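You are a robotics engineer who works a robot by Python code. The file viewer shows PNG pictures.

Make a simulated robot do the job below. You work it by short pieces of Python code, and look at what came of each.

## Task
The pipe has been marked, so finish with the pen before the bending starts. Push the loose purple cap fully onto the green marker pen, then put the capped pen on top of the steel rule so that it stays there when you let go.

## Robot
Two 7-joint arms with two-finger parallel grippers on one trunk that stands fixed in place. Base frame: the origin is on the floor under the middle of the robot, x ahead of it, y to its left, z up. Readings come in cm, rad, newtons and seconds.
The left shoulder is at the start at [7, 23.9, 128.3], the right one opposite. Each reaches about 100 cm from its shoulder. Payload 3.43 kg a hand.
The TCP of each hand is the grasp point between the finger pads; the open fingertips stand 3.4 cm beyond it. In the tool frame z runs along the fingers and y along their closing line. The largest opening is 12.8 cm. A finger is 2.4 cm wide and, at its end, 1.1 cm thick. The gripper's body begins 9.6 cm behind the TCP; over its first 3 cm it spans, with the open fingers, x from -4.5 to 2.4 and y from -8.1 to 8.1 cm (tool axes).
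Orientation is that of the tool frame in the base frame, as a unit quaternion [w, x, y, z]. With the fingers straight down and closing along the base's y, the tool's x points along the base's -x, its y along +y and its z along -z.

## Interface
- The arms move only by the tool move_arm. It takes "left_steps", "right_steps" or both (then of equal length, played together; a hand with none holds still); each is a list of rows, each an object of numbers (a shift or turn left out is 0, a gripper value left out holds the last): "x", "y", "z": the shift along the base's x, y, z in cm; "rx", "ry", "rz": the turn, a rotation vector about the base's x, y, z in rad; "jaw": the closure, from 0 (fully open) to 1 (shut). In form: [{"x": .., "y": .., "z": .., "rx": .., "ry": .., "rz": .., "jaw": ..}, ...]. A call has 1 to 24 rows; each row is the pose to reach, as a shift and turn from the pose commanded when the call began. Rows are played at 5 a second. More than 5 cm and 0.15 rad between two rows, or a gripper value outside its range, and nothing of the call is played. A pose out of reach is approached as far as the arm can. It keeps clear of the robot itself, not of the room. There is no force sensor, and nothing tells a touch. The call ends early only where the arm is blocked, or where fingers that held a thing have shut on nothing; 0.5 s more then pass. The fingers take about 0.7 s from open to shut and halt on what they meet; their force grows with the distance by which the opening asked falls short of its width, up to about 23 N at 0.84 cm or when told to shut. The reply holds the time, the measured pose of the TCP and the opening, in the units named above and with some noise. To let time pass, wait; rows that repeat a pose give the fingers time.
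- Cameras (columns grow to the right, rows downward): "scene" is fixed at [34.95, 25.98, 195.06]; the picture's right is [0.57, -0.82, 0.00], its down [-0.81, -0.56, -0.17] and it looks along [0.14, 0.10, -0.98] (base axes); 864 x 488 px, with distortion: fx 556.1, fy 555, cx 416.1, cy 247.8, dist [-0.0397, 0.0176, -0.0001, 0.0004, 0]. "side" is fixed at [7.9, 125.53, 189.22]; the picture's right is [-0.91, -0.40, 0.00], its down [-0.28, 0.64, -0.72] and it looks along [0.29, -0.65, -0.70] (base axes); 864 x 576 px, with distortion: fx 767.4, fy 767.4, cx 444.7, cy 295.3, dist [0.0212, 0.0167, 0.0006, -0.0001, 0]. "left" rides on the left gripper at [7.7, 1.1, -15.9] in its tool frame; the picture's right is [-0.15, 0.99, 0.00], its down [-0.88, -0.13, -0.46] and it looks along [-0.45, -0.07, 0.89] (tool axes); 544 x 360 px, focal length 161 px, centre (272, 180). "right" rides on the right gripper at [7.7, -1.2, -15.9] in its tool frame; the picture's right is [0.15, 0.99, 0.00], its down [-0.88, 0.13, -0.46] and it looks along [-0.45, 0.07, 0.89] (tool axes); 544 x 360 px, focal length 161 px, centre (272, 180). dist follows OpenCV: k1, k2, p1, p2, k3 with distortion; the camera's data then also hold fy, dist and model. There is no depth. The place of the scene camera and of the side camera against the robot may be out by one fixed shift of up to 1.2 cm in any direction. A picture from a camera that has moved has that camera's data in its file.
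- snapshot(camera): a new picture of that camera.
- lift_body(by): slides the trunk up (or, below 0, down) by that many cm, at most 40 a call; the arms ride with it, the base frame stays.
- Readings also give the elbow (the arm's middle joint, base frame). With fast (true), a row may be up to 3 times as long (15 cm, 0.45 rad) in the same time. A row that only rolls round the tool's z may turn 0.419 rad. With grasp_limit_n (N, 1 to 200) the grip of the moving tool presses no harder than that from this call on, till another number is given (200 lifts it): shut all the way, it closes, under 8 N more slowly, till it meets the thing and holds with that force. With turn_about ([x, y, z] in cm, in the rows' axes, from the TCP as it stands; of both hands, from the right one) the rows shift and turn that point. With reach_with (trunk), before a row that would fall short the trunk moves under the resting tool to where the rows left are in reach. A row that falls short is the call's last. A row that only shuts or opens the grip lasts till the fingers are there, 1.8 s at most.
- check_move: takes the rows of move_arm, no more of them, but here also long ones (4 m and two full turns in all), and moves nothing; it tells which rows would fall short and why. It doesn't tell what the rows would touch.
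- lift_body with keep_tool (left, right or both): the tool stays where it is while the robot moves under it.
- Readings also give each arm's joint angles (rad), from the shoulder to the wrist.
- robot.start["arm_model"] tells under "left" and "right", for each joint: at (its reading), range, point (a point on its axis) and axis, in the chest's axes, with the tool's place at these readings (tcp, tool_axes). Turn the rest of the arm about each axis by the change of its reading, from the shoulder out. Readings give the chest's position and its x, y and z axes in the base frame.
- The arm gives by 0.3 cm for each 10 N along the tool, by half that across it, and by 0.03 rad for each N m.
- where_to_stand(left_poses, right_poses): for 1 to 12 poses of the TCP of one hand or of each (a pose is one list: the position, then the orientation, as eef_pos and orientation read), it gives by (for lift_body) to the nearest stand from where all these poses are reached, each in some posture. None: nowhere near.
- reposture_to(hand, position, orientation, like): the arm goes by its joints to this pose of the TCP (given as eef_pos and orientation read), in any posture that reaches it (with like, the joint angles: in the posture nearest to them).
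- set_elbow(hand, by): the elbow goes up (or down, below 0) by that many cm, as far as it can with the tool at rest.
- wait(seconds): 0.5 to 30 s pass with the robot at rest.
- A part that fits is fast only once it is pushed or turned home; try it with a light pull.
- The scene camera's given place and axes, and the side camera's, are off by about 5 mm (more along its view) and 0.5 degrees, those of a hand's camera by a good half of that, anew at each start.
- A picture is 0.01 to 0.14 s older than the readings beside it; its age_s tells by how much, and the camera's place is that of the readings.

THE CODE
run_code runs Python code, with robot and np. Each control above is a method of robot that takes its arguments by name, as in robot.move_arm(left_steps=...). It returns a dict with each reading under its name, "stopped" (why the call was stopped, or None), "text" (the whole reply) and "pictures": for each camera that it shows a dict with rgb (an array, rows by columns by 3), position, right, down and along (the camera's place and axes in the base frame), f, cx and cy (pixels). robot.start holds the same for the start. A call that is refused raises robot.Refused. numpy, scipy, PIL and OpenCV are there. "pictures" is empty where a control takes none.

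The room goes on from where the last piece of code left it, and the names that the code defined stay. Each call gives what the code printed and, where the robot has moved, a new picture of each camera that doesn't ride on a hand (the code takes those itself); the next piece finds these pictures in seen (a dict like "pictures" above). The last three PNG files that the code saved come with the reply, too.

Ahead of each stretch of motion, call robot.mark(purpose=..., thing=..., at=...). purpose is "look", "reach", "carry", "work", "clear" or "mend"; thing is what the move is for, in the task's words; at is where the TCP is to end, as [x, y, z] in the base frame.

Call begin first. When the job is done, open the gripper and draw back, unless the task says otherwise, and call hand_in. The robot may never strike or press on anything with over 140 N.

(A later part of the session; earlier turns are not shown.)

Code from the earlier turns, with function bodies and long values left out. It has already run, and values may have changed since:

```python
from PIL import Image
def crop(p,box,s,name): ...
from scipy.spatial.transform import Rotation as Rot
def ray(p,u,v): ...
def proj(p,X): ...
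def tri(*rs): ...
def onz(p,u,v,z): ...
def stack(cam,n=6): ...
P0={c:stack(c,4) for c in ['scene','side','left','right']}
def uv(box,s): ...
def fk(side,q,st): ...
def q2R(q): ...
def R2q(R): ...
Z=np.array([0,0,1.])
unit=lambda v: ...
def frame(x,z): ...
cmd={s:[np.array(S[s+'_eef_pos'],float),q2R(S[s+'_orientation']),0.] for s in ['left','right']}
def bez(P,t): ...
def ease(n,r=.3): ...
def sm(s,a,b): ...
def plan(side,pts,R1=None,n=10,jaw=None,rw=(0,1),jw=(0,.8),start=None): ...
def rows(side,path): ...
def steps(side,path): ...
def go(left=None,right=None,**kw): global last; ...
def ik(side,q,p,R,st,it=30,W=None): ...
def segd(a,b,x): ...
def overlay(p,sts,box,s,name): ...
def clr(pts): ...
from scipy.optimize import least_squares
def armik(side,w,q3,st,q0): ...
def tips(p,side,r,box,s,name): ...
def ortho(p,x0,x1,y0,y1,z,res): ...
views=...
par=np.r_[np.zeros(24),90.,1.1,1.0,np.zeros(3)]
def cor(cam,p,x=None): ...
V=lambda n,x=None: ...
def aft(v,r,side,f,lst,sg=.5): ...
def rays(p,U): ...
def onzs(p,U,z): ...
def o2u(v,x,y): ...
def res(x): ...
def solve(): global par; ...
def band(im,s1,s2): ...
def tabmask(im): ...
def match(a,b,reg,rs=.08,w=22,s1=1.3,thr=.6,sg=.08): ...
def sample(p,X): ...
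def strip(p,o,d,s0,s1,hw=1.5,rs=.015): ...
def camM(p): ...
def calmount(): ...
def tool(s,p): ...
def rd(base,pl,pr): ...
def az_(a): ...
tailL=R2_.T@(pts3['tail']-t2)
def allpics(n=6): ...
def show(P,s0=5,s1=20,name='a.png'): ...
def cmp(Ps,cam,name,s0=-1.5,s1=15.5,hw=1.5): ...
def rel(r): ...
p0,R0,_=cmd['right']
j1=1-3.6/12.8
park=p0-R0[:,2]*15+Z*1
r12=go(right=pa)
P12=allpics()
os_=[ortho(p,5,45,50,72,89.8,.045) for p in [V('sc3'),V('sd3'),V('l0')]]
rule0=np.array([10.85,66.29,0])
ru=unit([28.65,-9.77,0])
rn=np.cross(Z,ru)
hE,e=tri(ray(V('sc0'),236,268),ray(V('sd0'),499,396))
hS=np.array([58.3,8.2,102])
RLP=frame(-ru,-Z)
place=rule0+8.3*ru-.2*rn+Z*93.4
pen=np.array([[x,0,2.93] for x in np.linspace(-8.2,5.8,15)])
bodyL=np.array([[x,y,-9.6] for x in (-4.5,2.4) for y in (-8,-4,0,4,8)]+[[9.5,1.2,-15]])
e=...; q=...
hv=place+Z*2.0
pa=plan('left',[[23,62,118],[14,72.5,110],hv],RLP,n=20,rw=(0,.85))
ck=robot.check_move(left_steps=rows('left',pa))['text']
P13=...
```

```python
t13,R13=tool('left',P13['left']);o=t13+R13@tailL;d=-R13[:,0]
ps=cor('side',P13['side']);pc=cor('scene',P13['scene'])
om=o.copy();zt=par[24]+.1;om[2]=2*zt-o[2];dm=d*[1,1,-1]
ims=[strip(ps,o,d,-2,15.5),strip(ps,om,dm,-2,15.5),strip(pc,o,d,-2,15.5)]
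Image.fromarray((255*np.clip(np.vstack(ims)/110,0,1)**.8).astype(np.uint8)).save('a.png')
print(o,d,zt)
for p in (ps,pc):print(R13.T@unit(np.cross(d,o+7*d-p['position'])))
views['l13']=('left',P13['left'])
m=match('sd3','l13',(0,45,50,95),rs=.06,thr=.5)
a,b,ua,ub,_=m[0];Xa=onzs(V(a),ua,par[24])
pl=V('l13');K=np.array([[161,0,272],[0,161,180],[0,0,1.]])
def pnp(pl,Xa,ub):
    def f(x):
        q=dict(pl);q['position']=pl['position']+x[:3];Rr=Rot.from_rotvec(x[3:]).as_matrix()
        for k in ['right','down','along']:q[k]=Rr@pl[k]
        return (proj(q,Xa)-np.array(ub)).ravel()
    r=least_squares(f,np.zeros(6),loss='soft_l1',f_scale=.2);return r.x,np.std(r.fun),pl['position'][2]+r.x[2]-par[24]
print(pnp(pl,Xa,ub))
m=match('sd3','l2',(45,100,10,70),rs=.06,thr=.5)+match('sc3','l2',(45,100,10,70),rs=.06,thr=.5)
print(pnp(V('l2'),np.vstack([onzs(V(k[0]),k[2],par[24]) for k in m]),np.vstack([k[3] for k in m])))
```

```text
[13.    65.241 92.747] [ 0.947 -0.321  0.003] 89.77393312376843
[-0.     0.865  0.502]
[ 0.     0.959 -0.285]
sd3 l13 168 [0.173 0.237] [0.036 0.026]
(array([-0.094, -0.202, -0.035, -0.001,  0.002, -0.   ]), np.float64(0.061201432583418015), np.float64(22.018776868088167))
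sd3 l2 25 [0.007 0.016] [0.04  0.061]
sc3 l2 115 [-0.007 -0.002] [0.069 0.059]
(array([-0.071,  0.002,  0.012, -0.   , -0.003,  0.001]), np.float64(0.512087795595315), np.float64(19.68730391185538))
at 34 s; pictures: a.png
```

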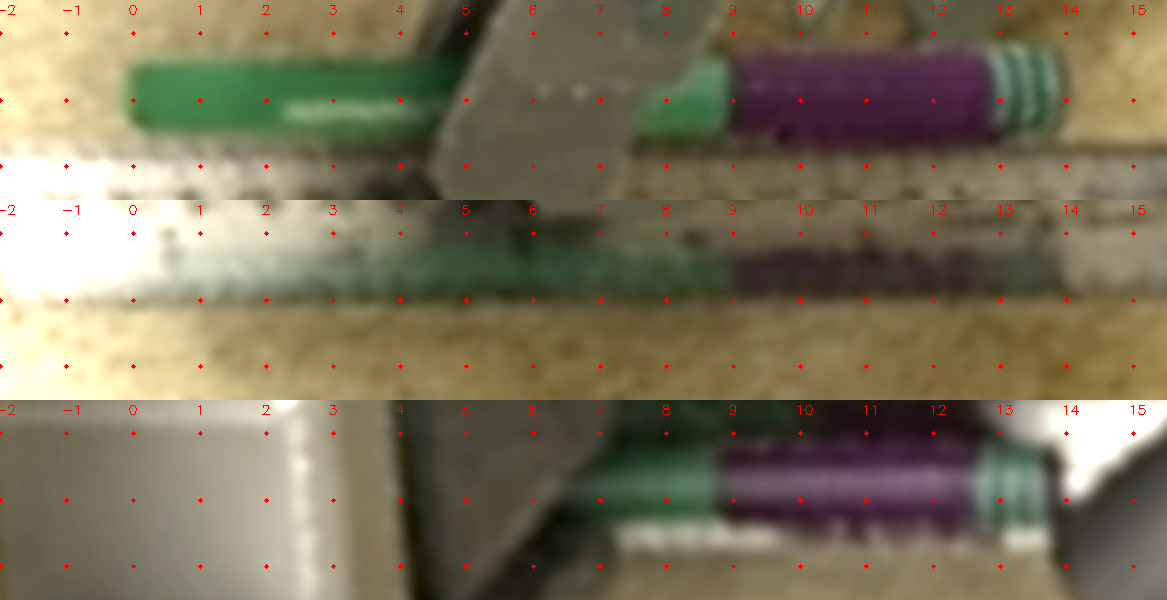

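```python
p0=cmd['left'][0];tg=p0+.33*rn-2.28*Z
robot.mark(purpose='carry',thing='capped pen onto the steel rule',at=(tg+.25*Z).tolist())
r14=go(left=plan('left',[p0+.33*rn-.6*Z,tg],n=6))
P14=allpics()
def look(P):
    t,R=tool('left',P['left']);o=t+R@tailL;d=-R[:,0];om=o.copy();om[2]=2*zt-o[2]
    ims=[strip(cor('side',P['side']),o,d,-3,15.5,hw=2.5),strip(cor('scene',P['scene']),o,d,-3,15.5,hw=2),strip(cor('left',P['left']),o,d,-3,15.5,hw=2)]
    Image.fromarray((255*np.clip(np.vstack(ims)/130,0,1)**.8).astype(np.uint8)).save('a.png');print(o,d)
look(P14)
views['l14']=('left',P14['left']);m=match('sd3','l14',(0,45,50,95),rs=.06,thr=.5)
print(pnp(V('l14'),onzs(V('sd3'),m[0][2],par[24]),m[0][3]))
```

```text
left err [-0.108 -0.024  0.33 ] [-0.    -0.002  0.001]
None clock: 35.7
left_eef_pos: [18.64, 63.71, 93.45]
left_orientation: [0.001, 0.163, 0.987, 0.0]
left_finger_gap: 1.01
left_joint angles: [0.684, 2.08, -1.517, 2.162, 1.501, -0.731, -0.201]
left_elbow: [-4.45, 63.04, 142.52]
right_eef_pos: [60.15, 21.23, 127.21]
right_orientation: [-0.408, 0.81, 0.325, 0.268]
right_finger_gap: 7.71
right_joint angles: [1.464, 0.178, -1.107, 1.691, -1.735, 1.007, 0.717]
right_elbow: [49.79, -28.69, 125.25]
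left joints allow a turn about the tool's z of: [2.793, -3.142]
trunk travel left (down, up): [-76.3, 17.7]
chest position: [0.3, 0.24, 128.4]
chest axes: [[1.0, 0.0, -0.0024], [-0.0001, 1.0, -0.0018], [0.0024, 0.0018, 1.0]]
[13.061 65.411 90.611] [ 0.948 -0.32   0.001]
sd3 l14 150 [0.113 0.127] [0.056 0.042]
(array([-0.031, -0.048, -0.05 , -0.002,  0.002, -0.001]), np.float64(0.0739446767178702), np.float64(19.874630104740305))
at 36 s; pictures: scene, side, a.png
```

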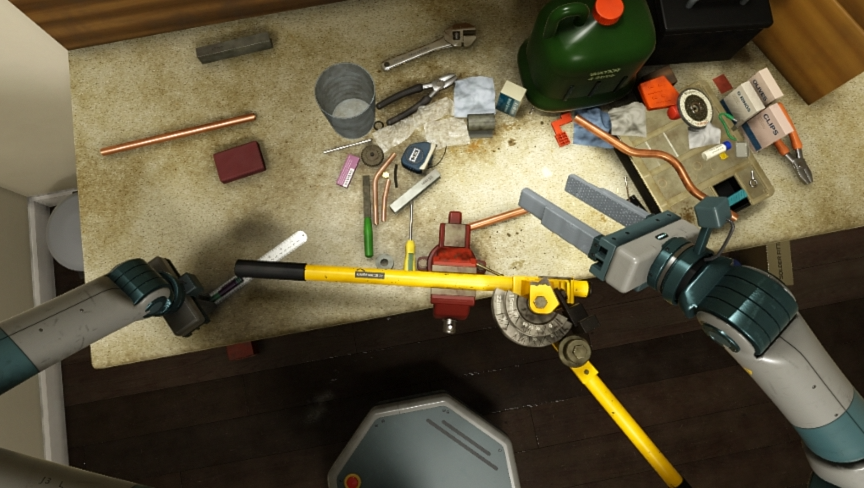

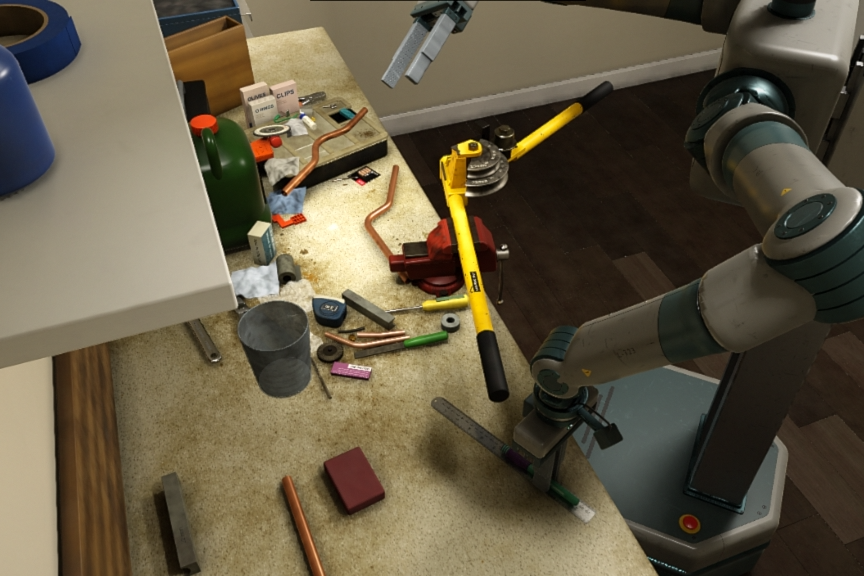

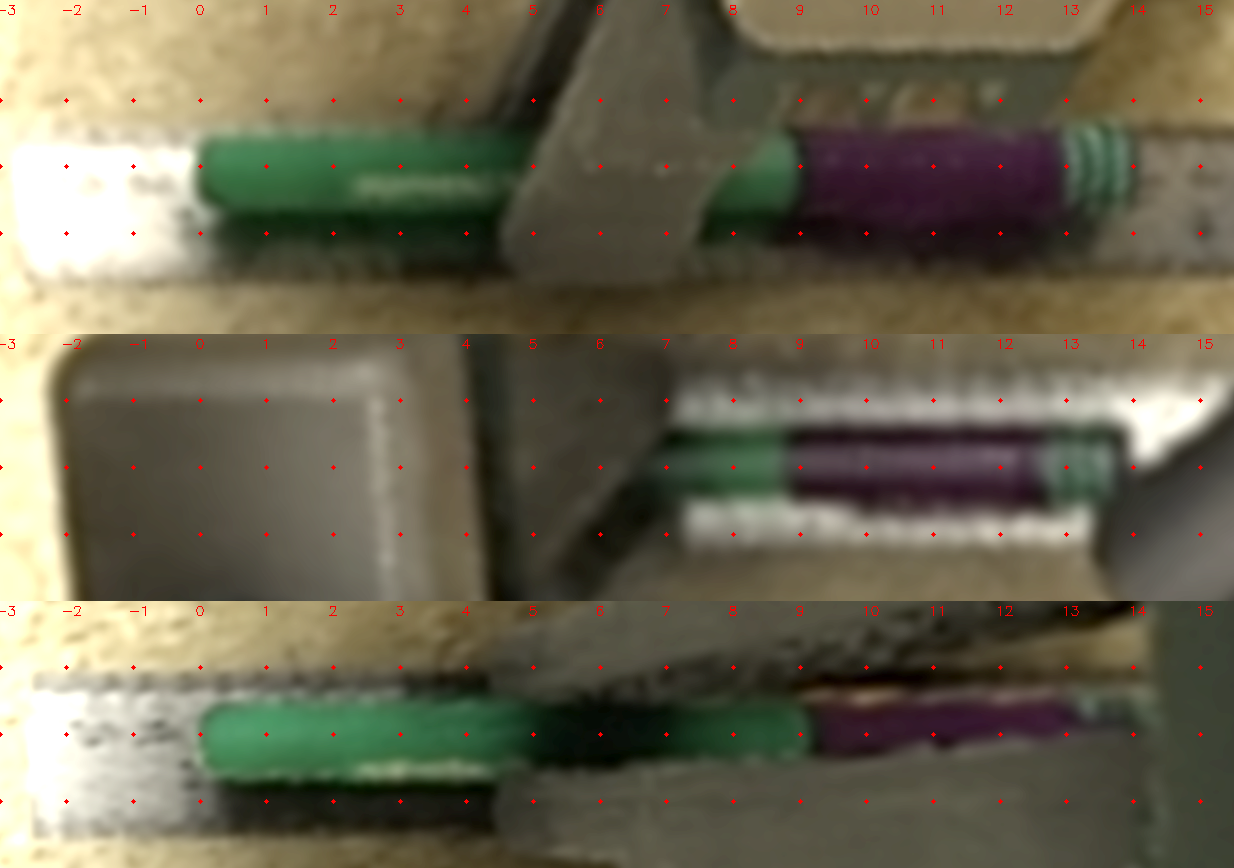

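```python
p0,R0,_=cmd['left']
robot.mark(purpose='clear',thing='capped pen',at=(p0+Z*15).tolist())
r15=go(left=[(p0,R0,1-1.5/12.8),(p0,R0,1-2.0/12.8),(p0,R0,1-2.6/12.8)])
P15=allpics();look(P15)
```

```text
left err [-0.158 -0.174  0.39 ] [ 0.002 -0.     0.001]
None clock: 37.1
left_eef_pos: [18.59, 63.56, 93.51]
left_orientation: [0.0, 0.163, 0.987, 0.001]
left_finger_gap: 2.57
left_joint angles: [0.684, 2.08, -1.517, 2.166, 1.497, -0.731, -0.195]
left_elbow: [-4.45, 63.04, 142.52]
right_eef_pos: [60.18, 21.27, 127.17]
right_orientation: [-0.408, 0.81, 0.325, 0.268]
right_finger_gap: 7.71
right_joint angles: [1.464, 0.176, -1.107, 1.689, -1.735, 1.007, 0.717]
right_elbow: [50.09, -28.57, 125.48]
left joints allow a turn about the tool's z of: [2.793, -3.142]
trunk travel left (down, up): [-76.3, 17.7]
chest position: [0.33, 0.24, 128.39]
chest axes: [[1.0, -0.0001, -0.0026], [0.0001, 1.0, -0.0019], [0.0026, 0.0019, 1.0]]
[13.236 65.309 90.572] [ 0.947 -0.321  0.001]
at 37 s; pictures: scene, side, a.png
```

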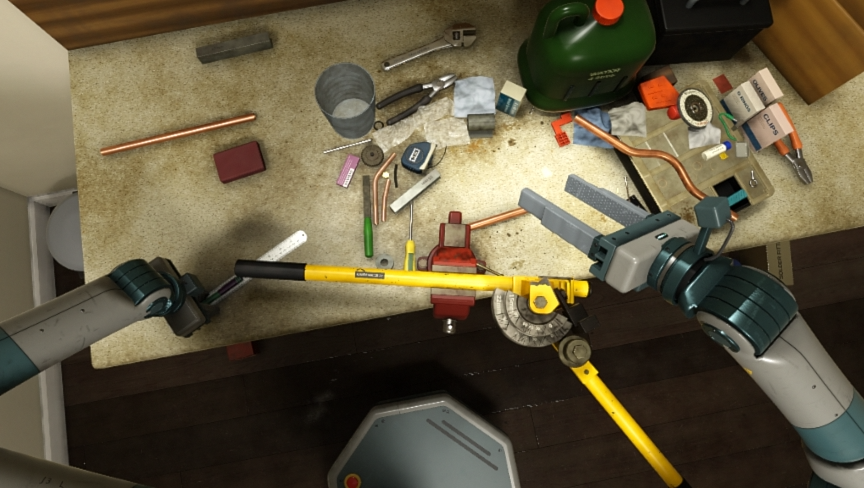

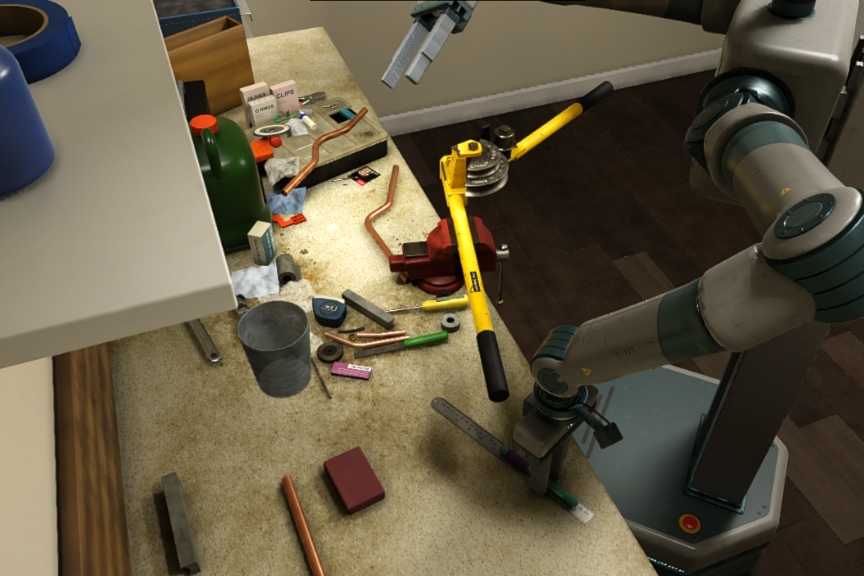

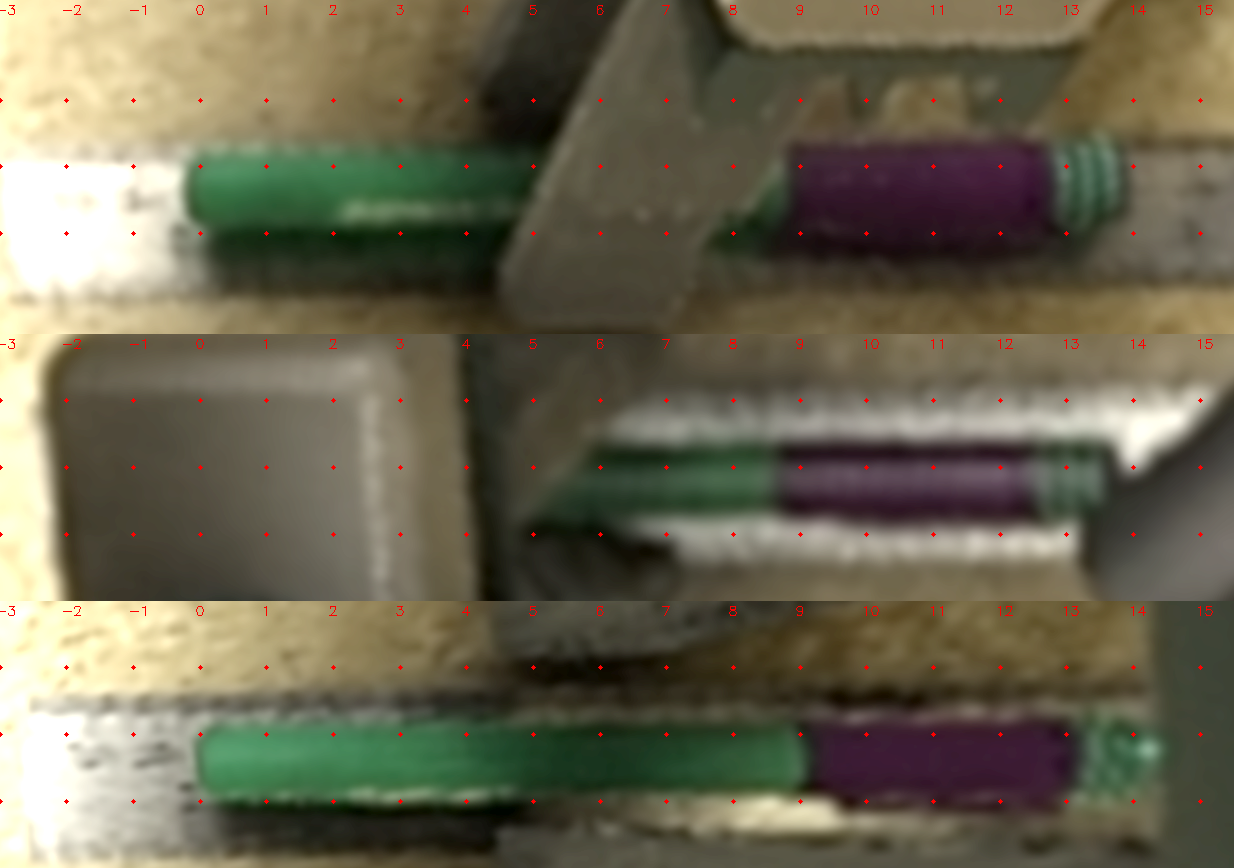

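```python
p0=cmd['left'][0]
robot.mark(purpose='clear',thing='capped pen',at=(p0+Z*17).tolist())
r16=go(left=plan('left',[p0+Z*17],n=8,jaw=0.0,jw=(0,.9)))
P16=allpics()
```

```text
left err [-0.138 -0.214 -0.1  ] [0.    0.002 0.001]
None clock: 39.5
left_eef_pos: [18.61, 63.52, 110.02]
left_orientation: [-0.001, 0.163, 0.987, 0.0]
left_finger_gap: 12.79
left_joint angles: [0.726, 2.353, -1.18, 2.199, 1.906, -1.044, -0.452]
left_elbow: [-10.78, 56.58, 149.98]
right_eef_pos: [60.19, 21.28, 127.17]
right_orientation: [-0.408, 0.81, 0.325, 0.268]
right_finger_gap: 7.71
right_joint angles: [1.466, 0.176, -1.105, 1.688, -1.733, 1.009, 0.716]
right_elbow: [50.09, -28.57, 125.48]
left joints allow a turn about the tool's z of: [2.618, -4.014]
trunk travel left (down, up): [-76.3, 17.7]
chest position: [0.29, 0.19, 128.19]
chest axes: [[1.0, 0.0, -0.0025], [0.0, 1.0, -0.002], [0.0025, 0.002, 1.0]]
at 40 s; pictures: scene, side
```

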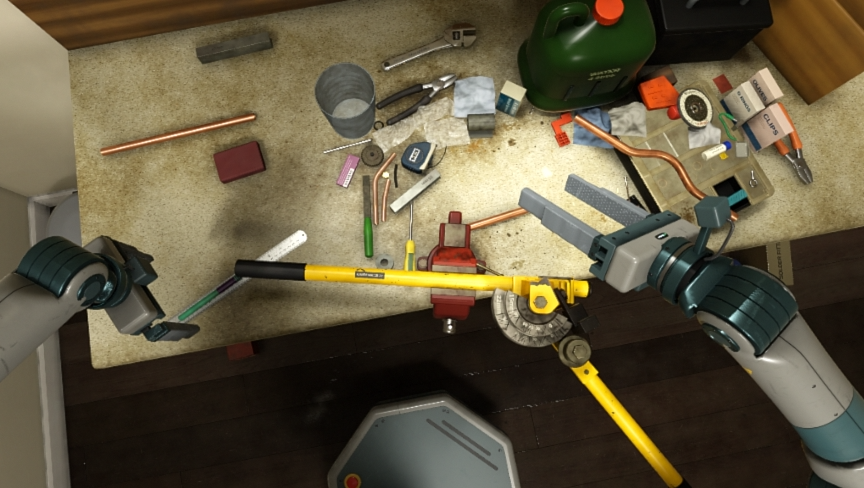

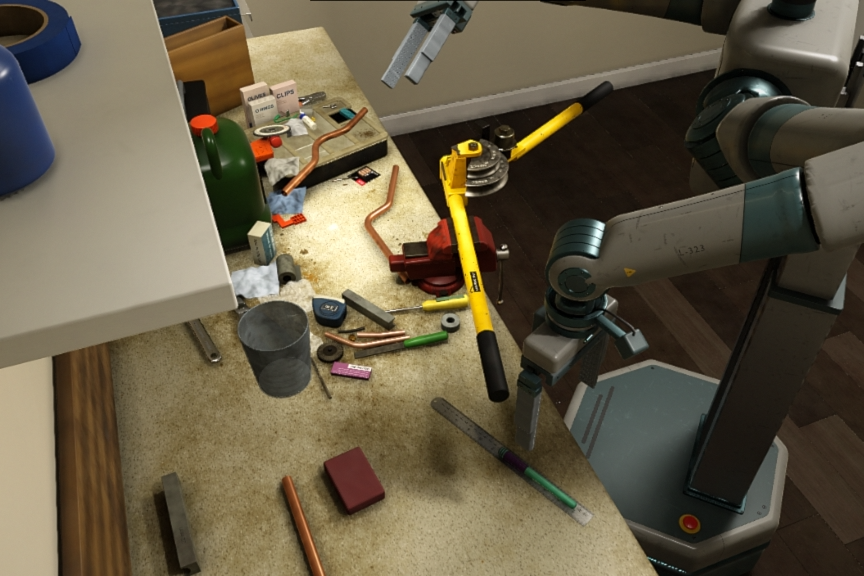

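```python
robot.wait(seconds=3)
P17=allpics()
o=rule0+Z*90.42
ims=[strip(cor(c,P[c]),o,ru,-1,19,hw=2,rs=.02) for c in ['side','left'] for P in (P15,P16,P17)]
Image.fromarray((255*np.clip(np.vstack(ims)/170,0,1)**.8).astype(np.uint8)).save('a.png')
df=[np.clip(np.abs(P17[c]['f32']/P17[c]['f32'].mean()-P0[c]['f32']/P0[c]['f32'].mean())*170,0,255).astype(np.uint8) for c in ['scene','side']]
Image.fromarray(np.vstack(df)).save('b.png')
```

```text
at 43 s; pictures: scene, side, a.png, b.png
```

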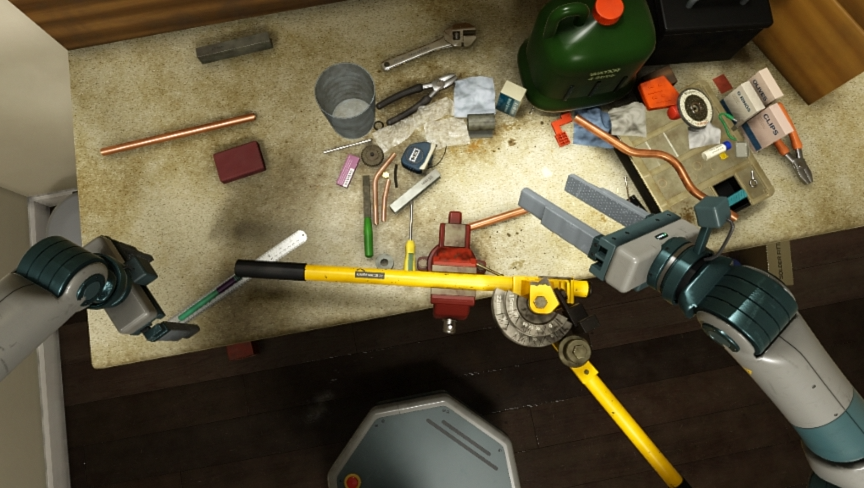

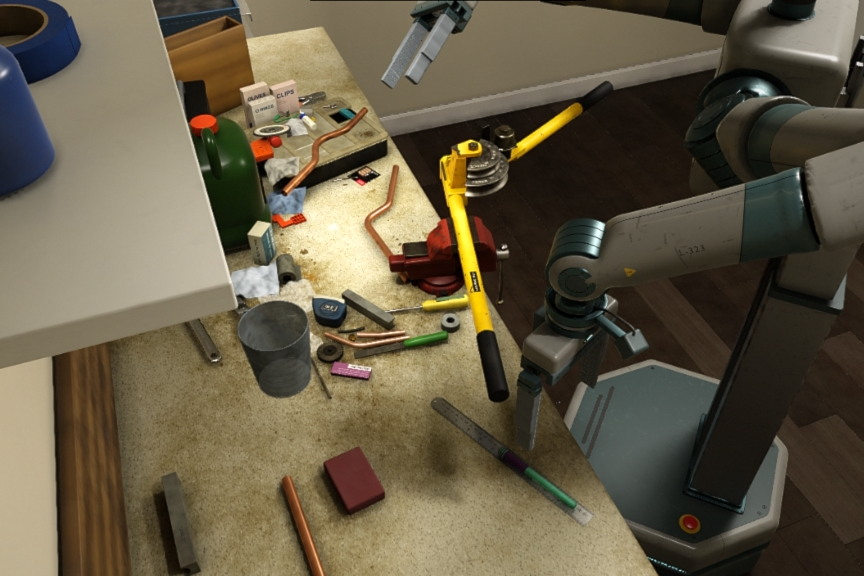

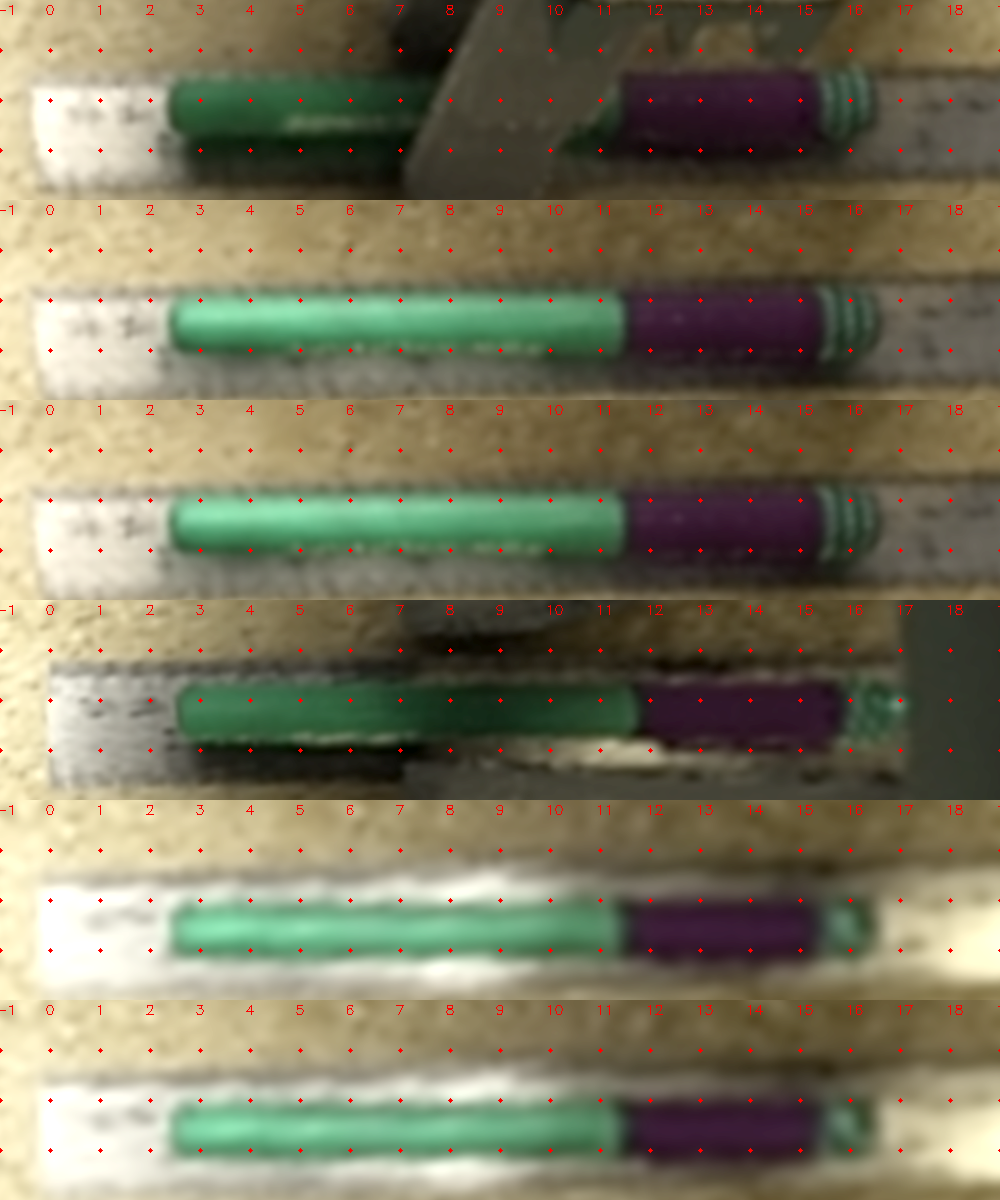

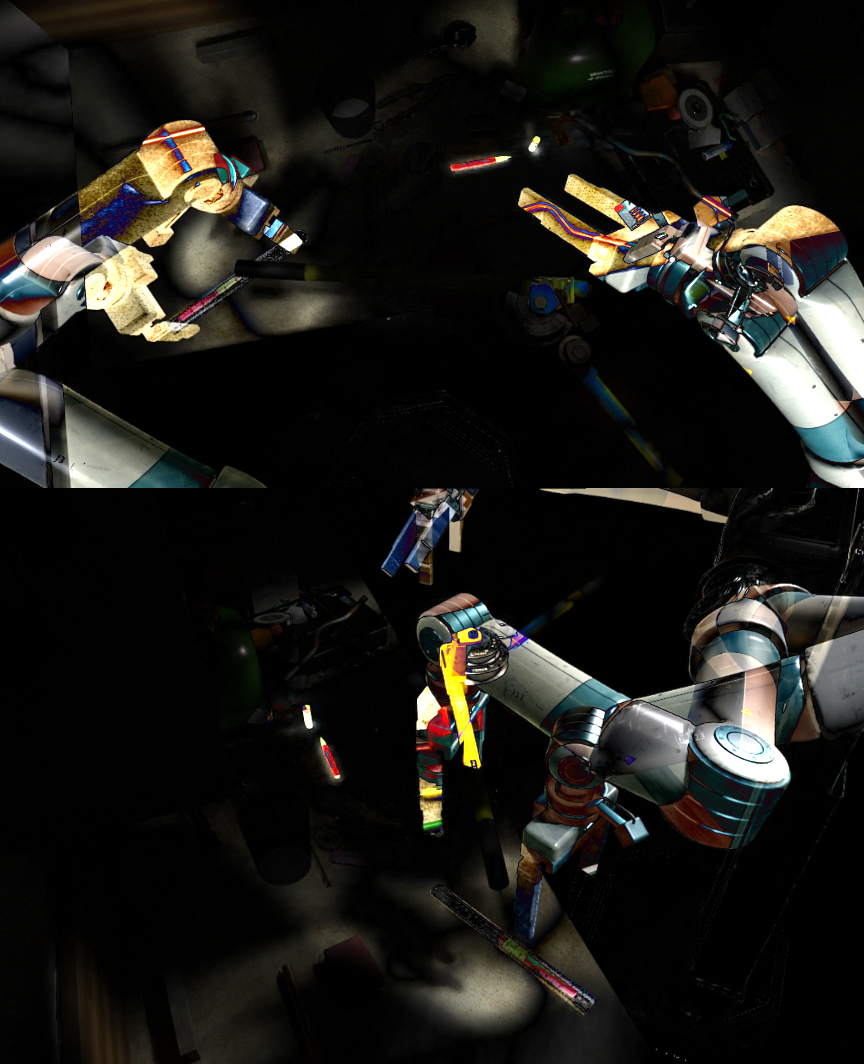

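Request:
hand_in()

```text
Handed in.
```

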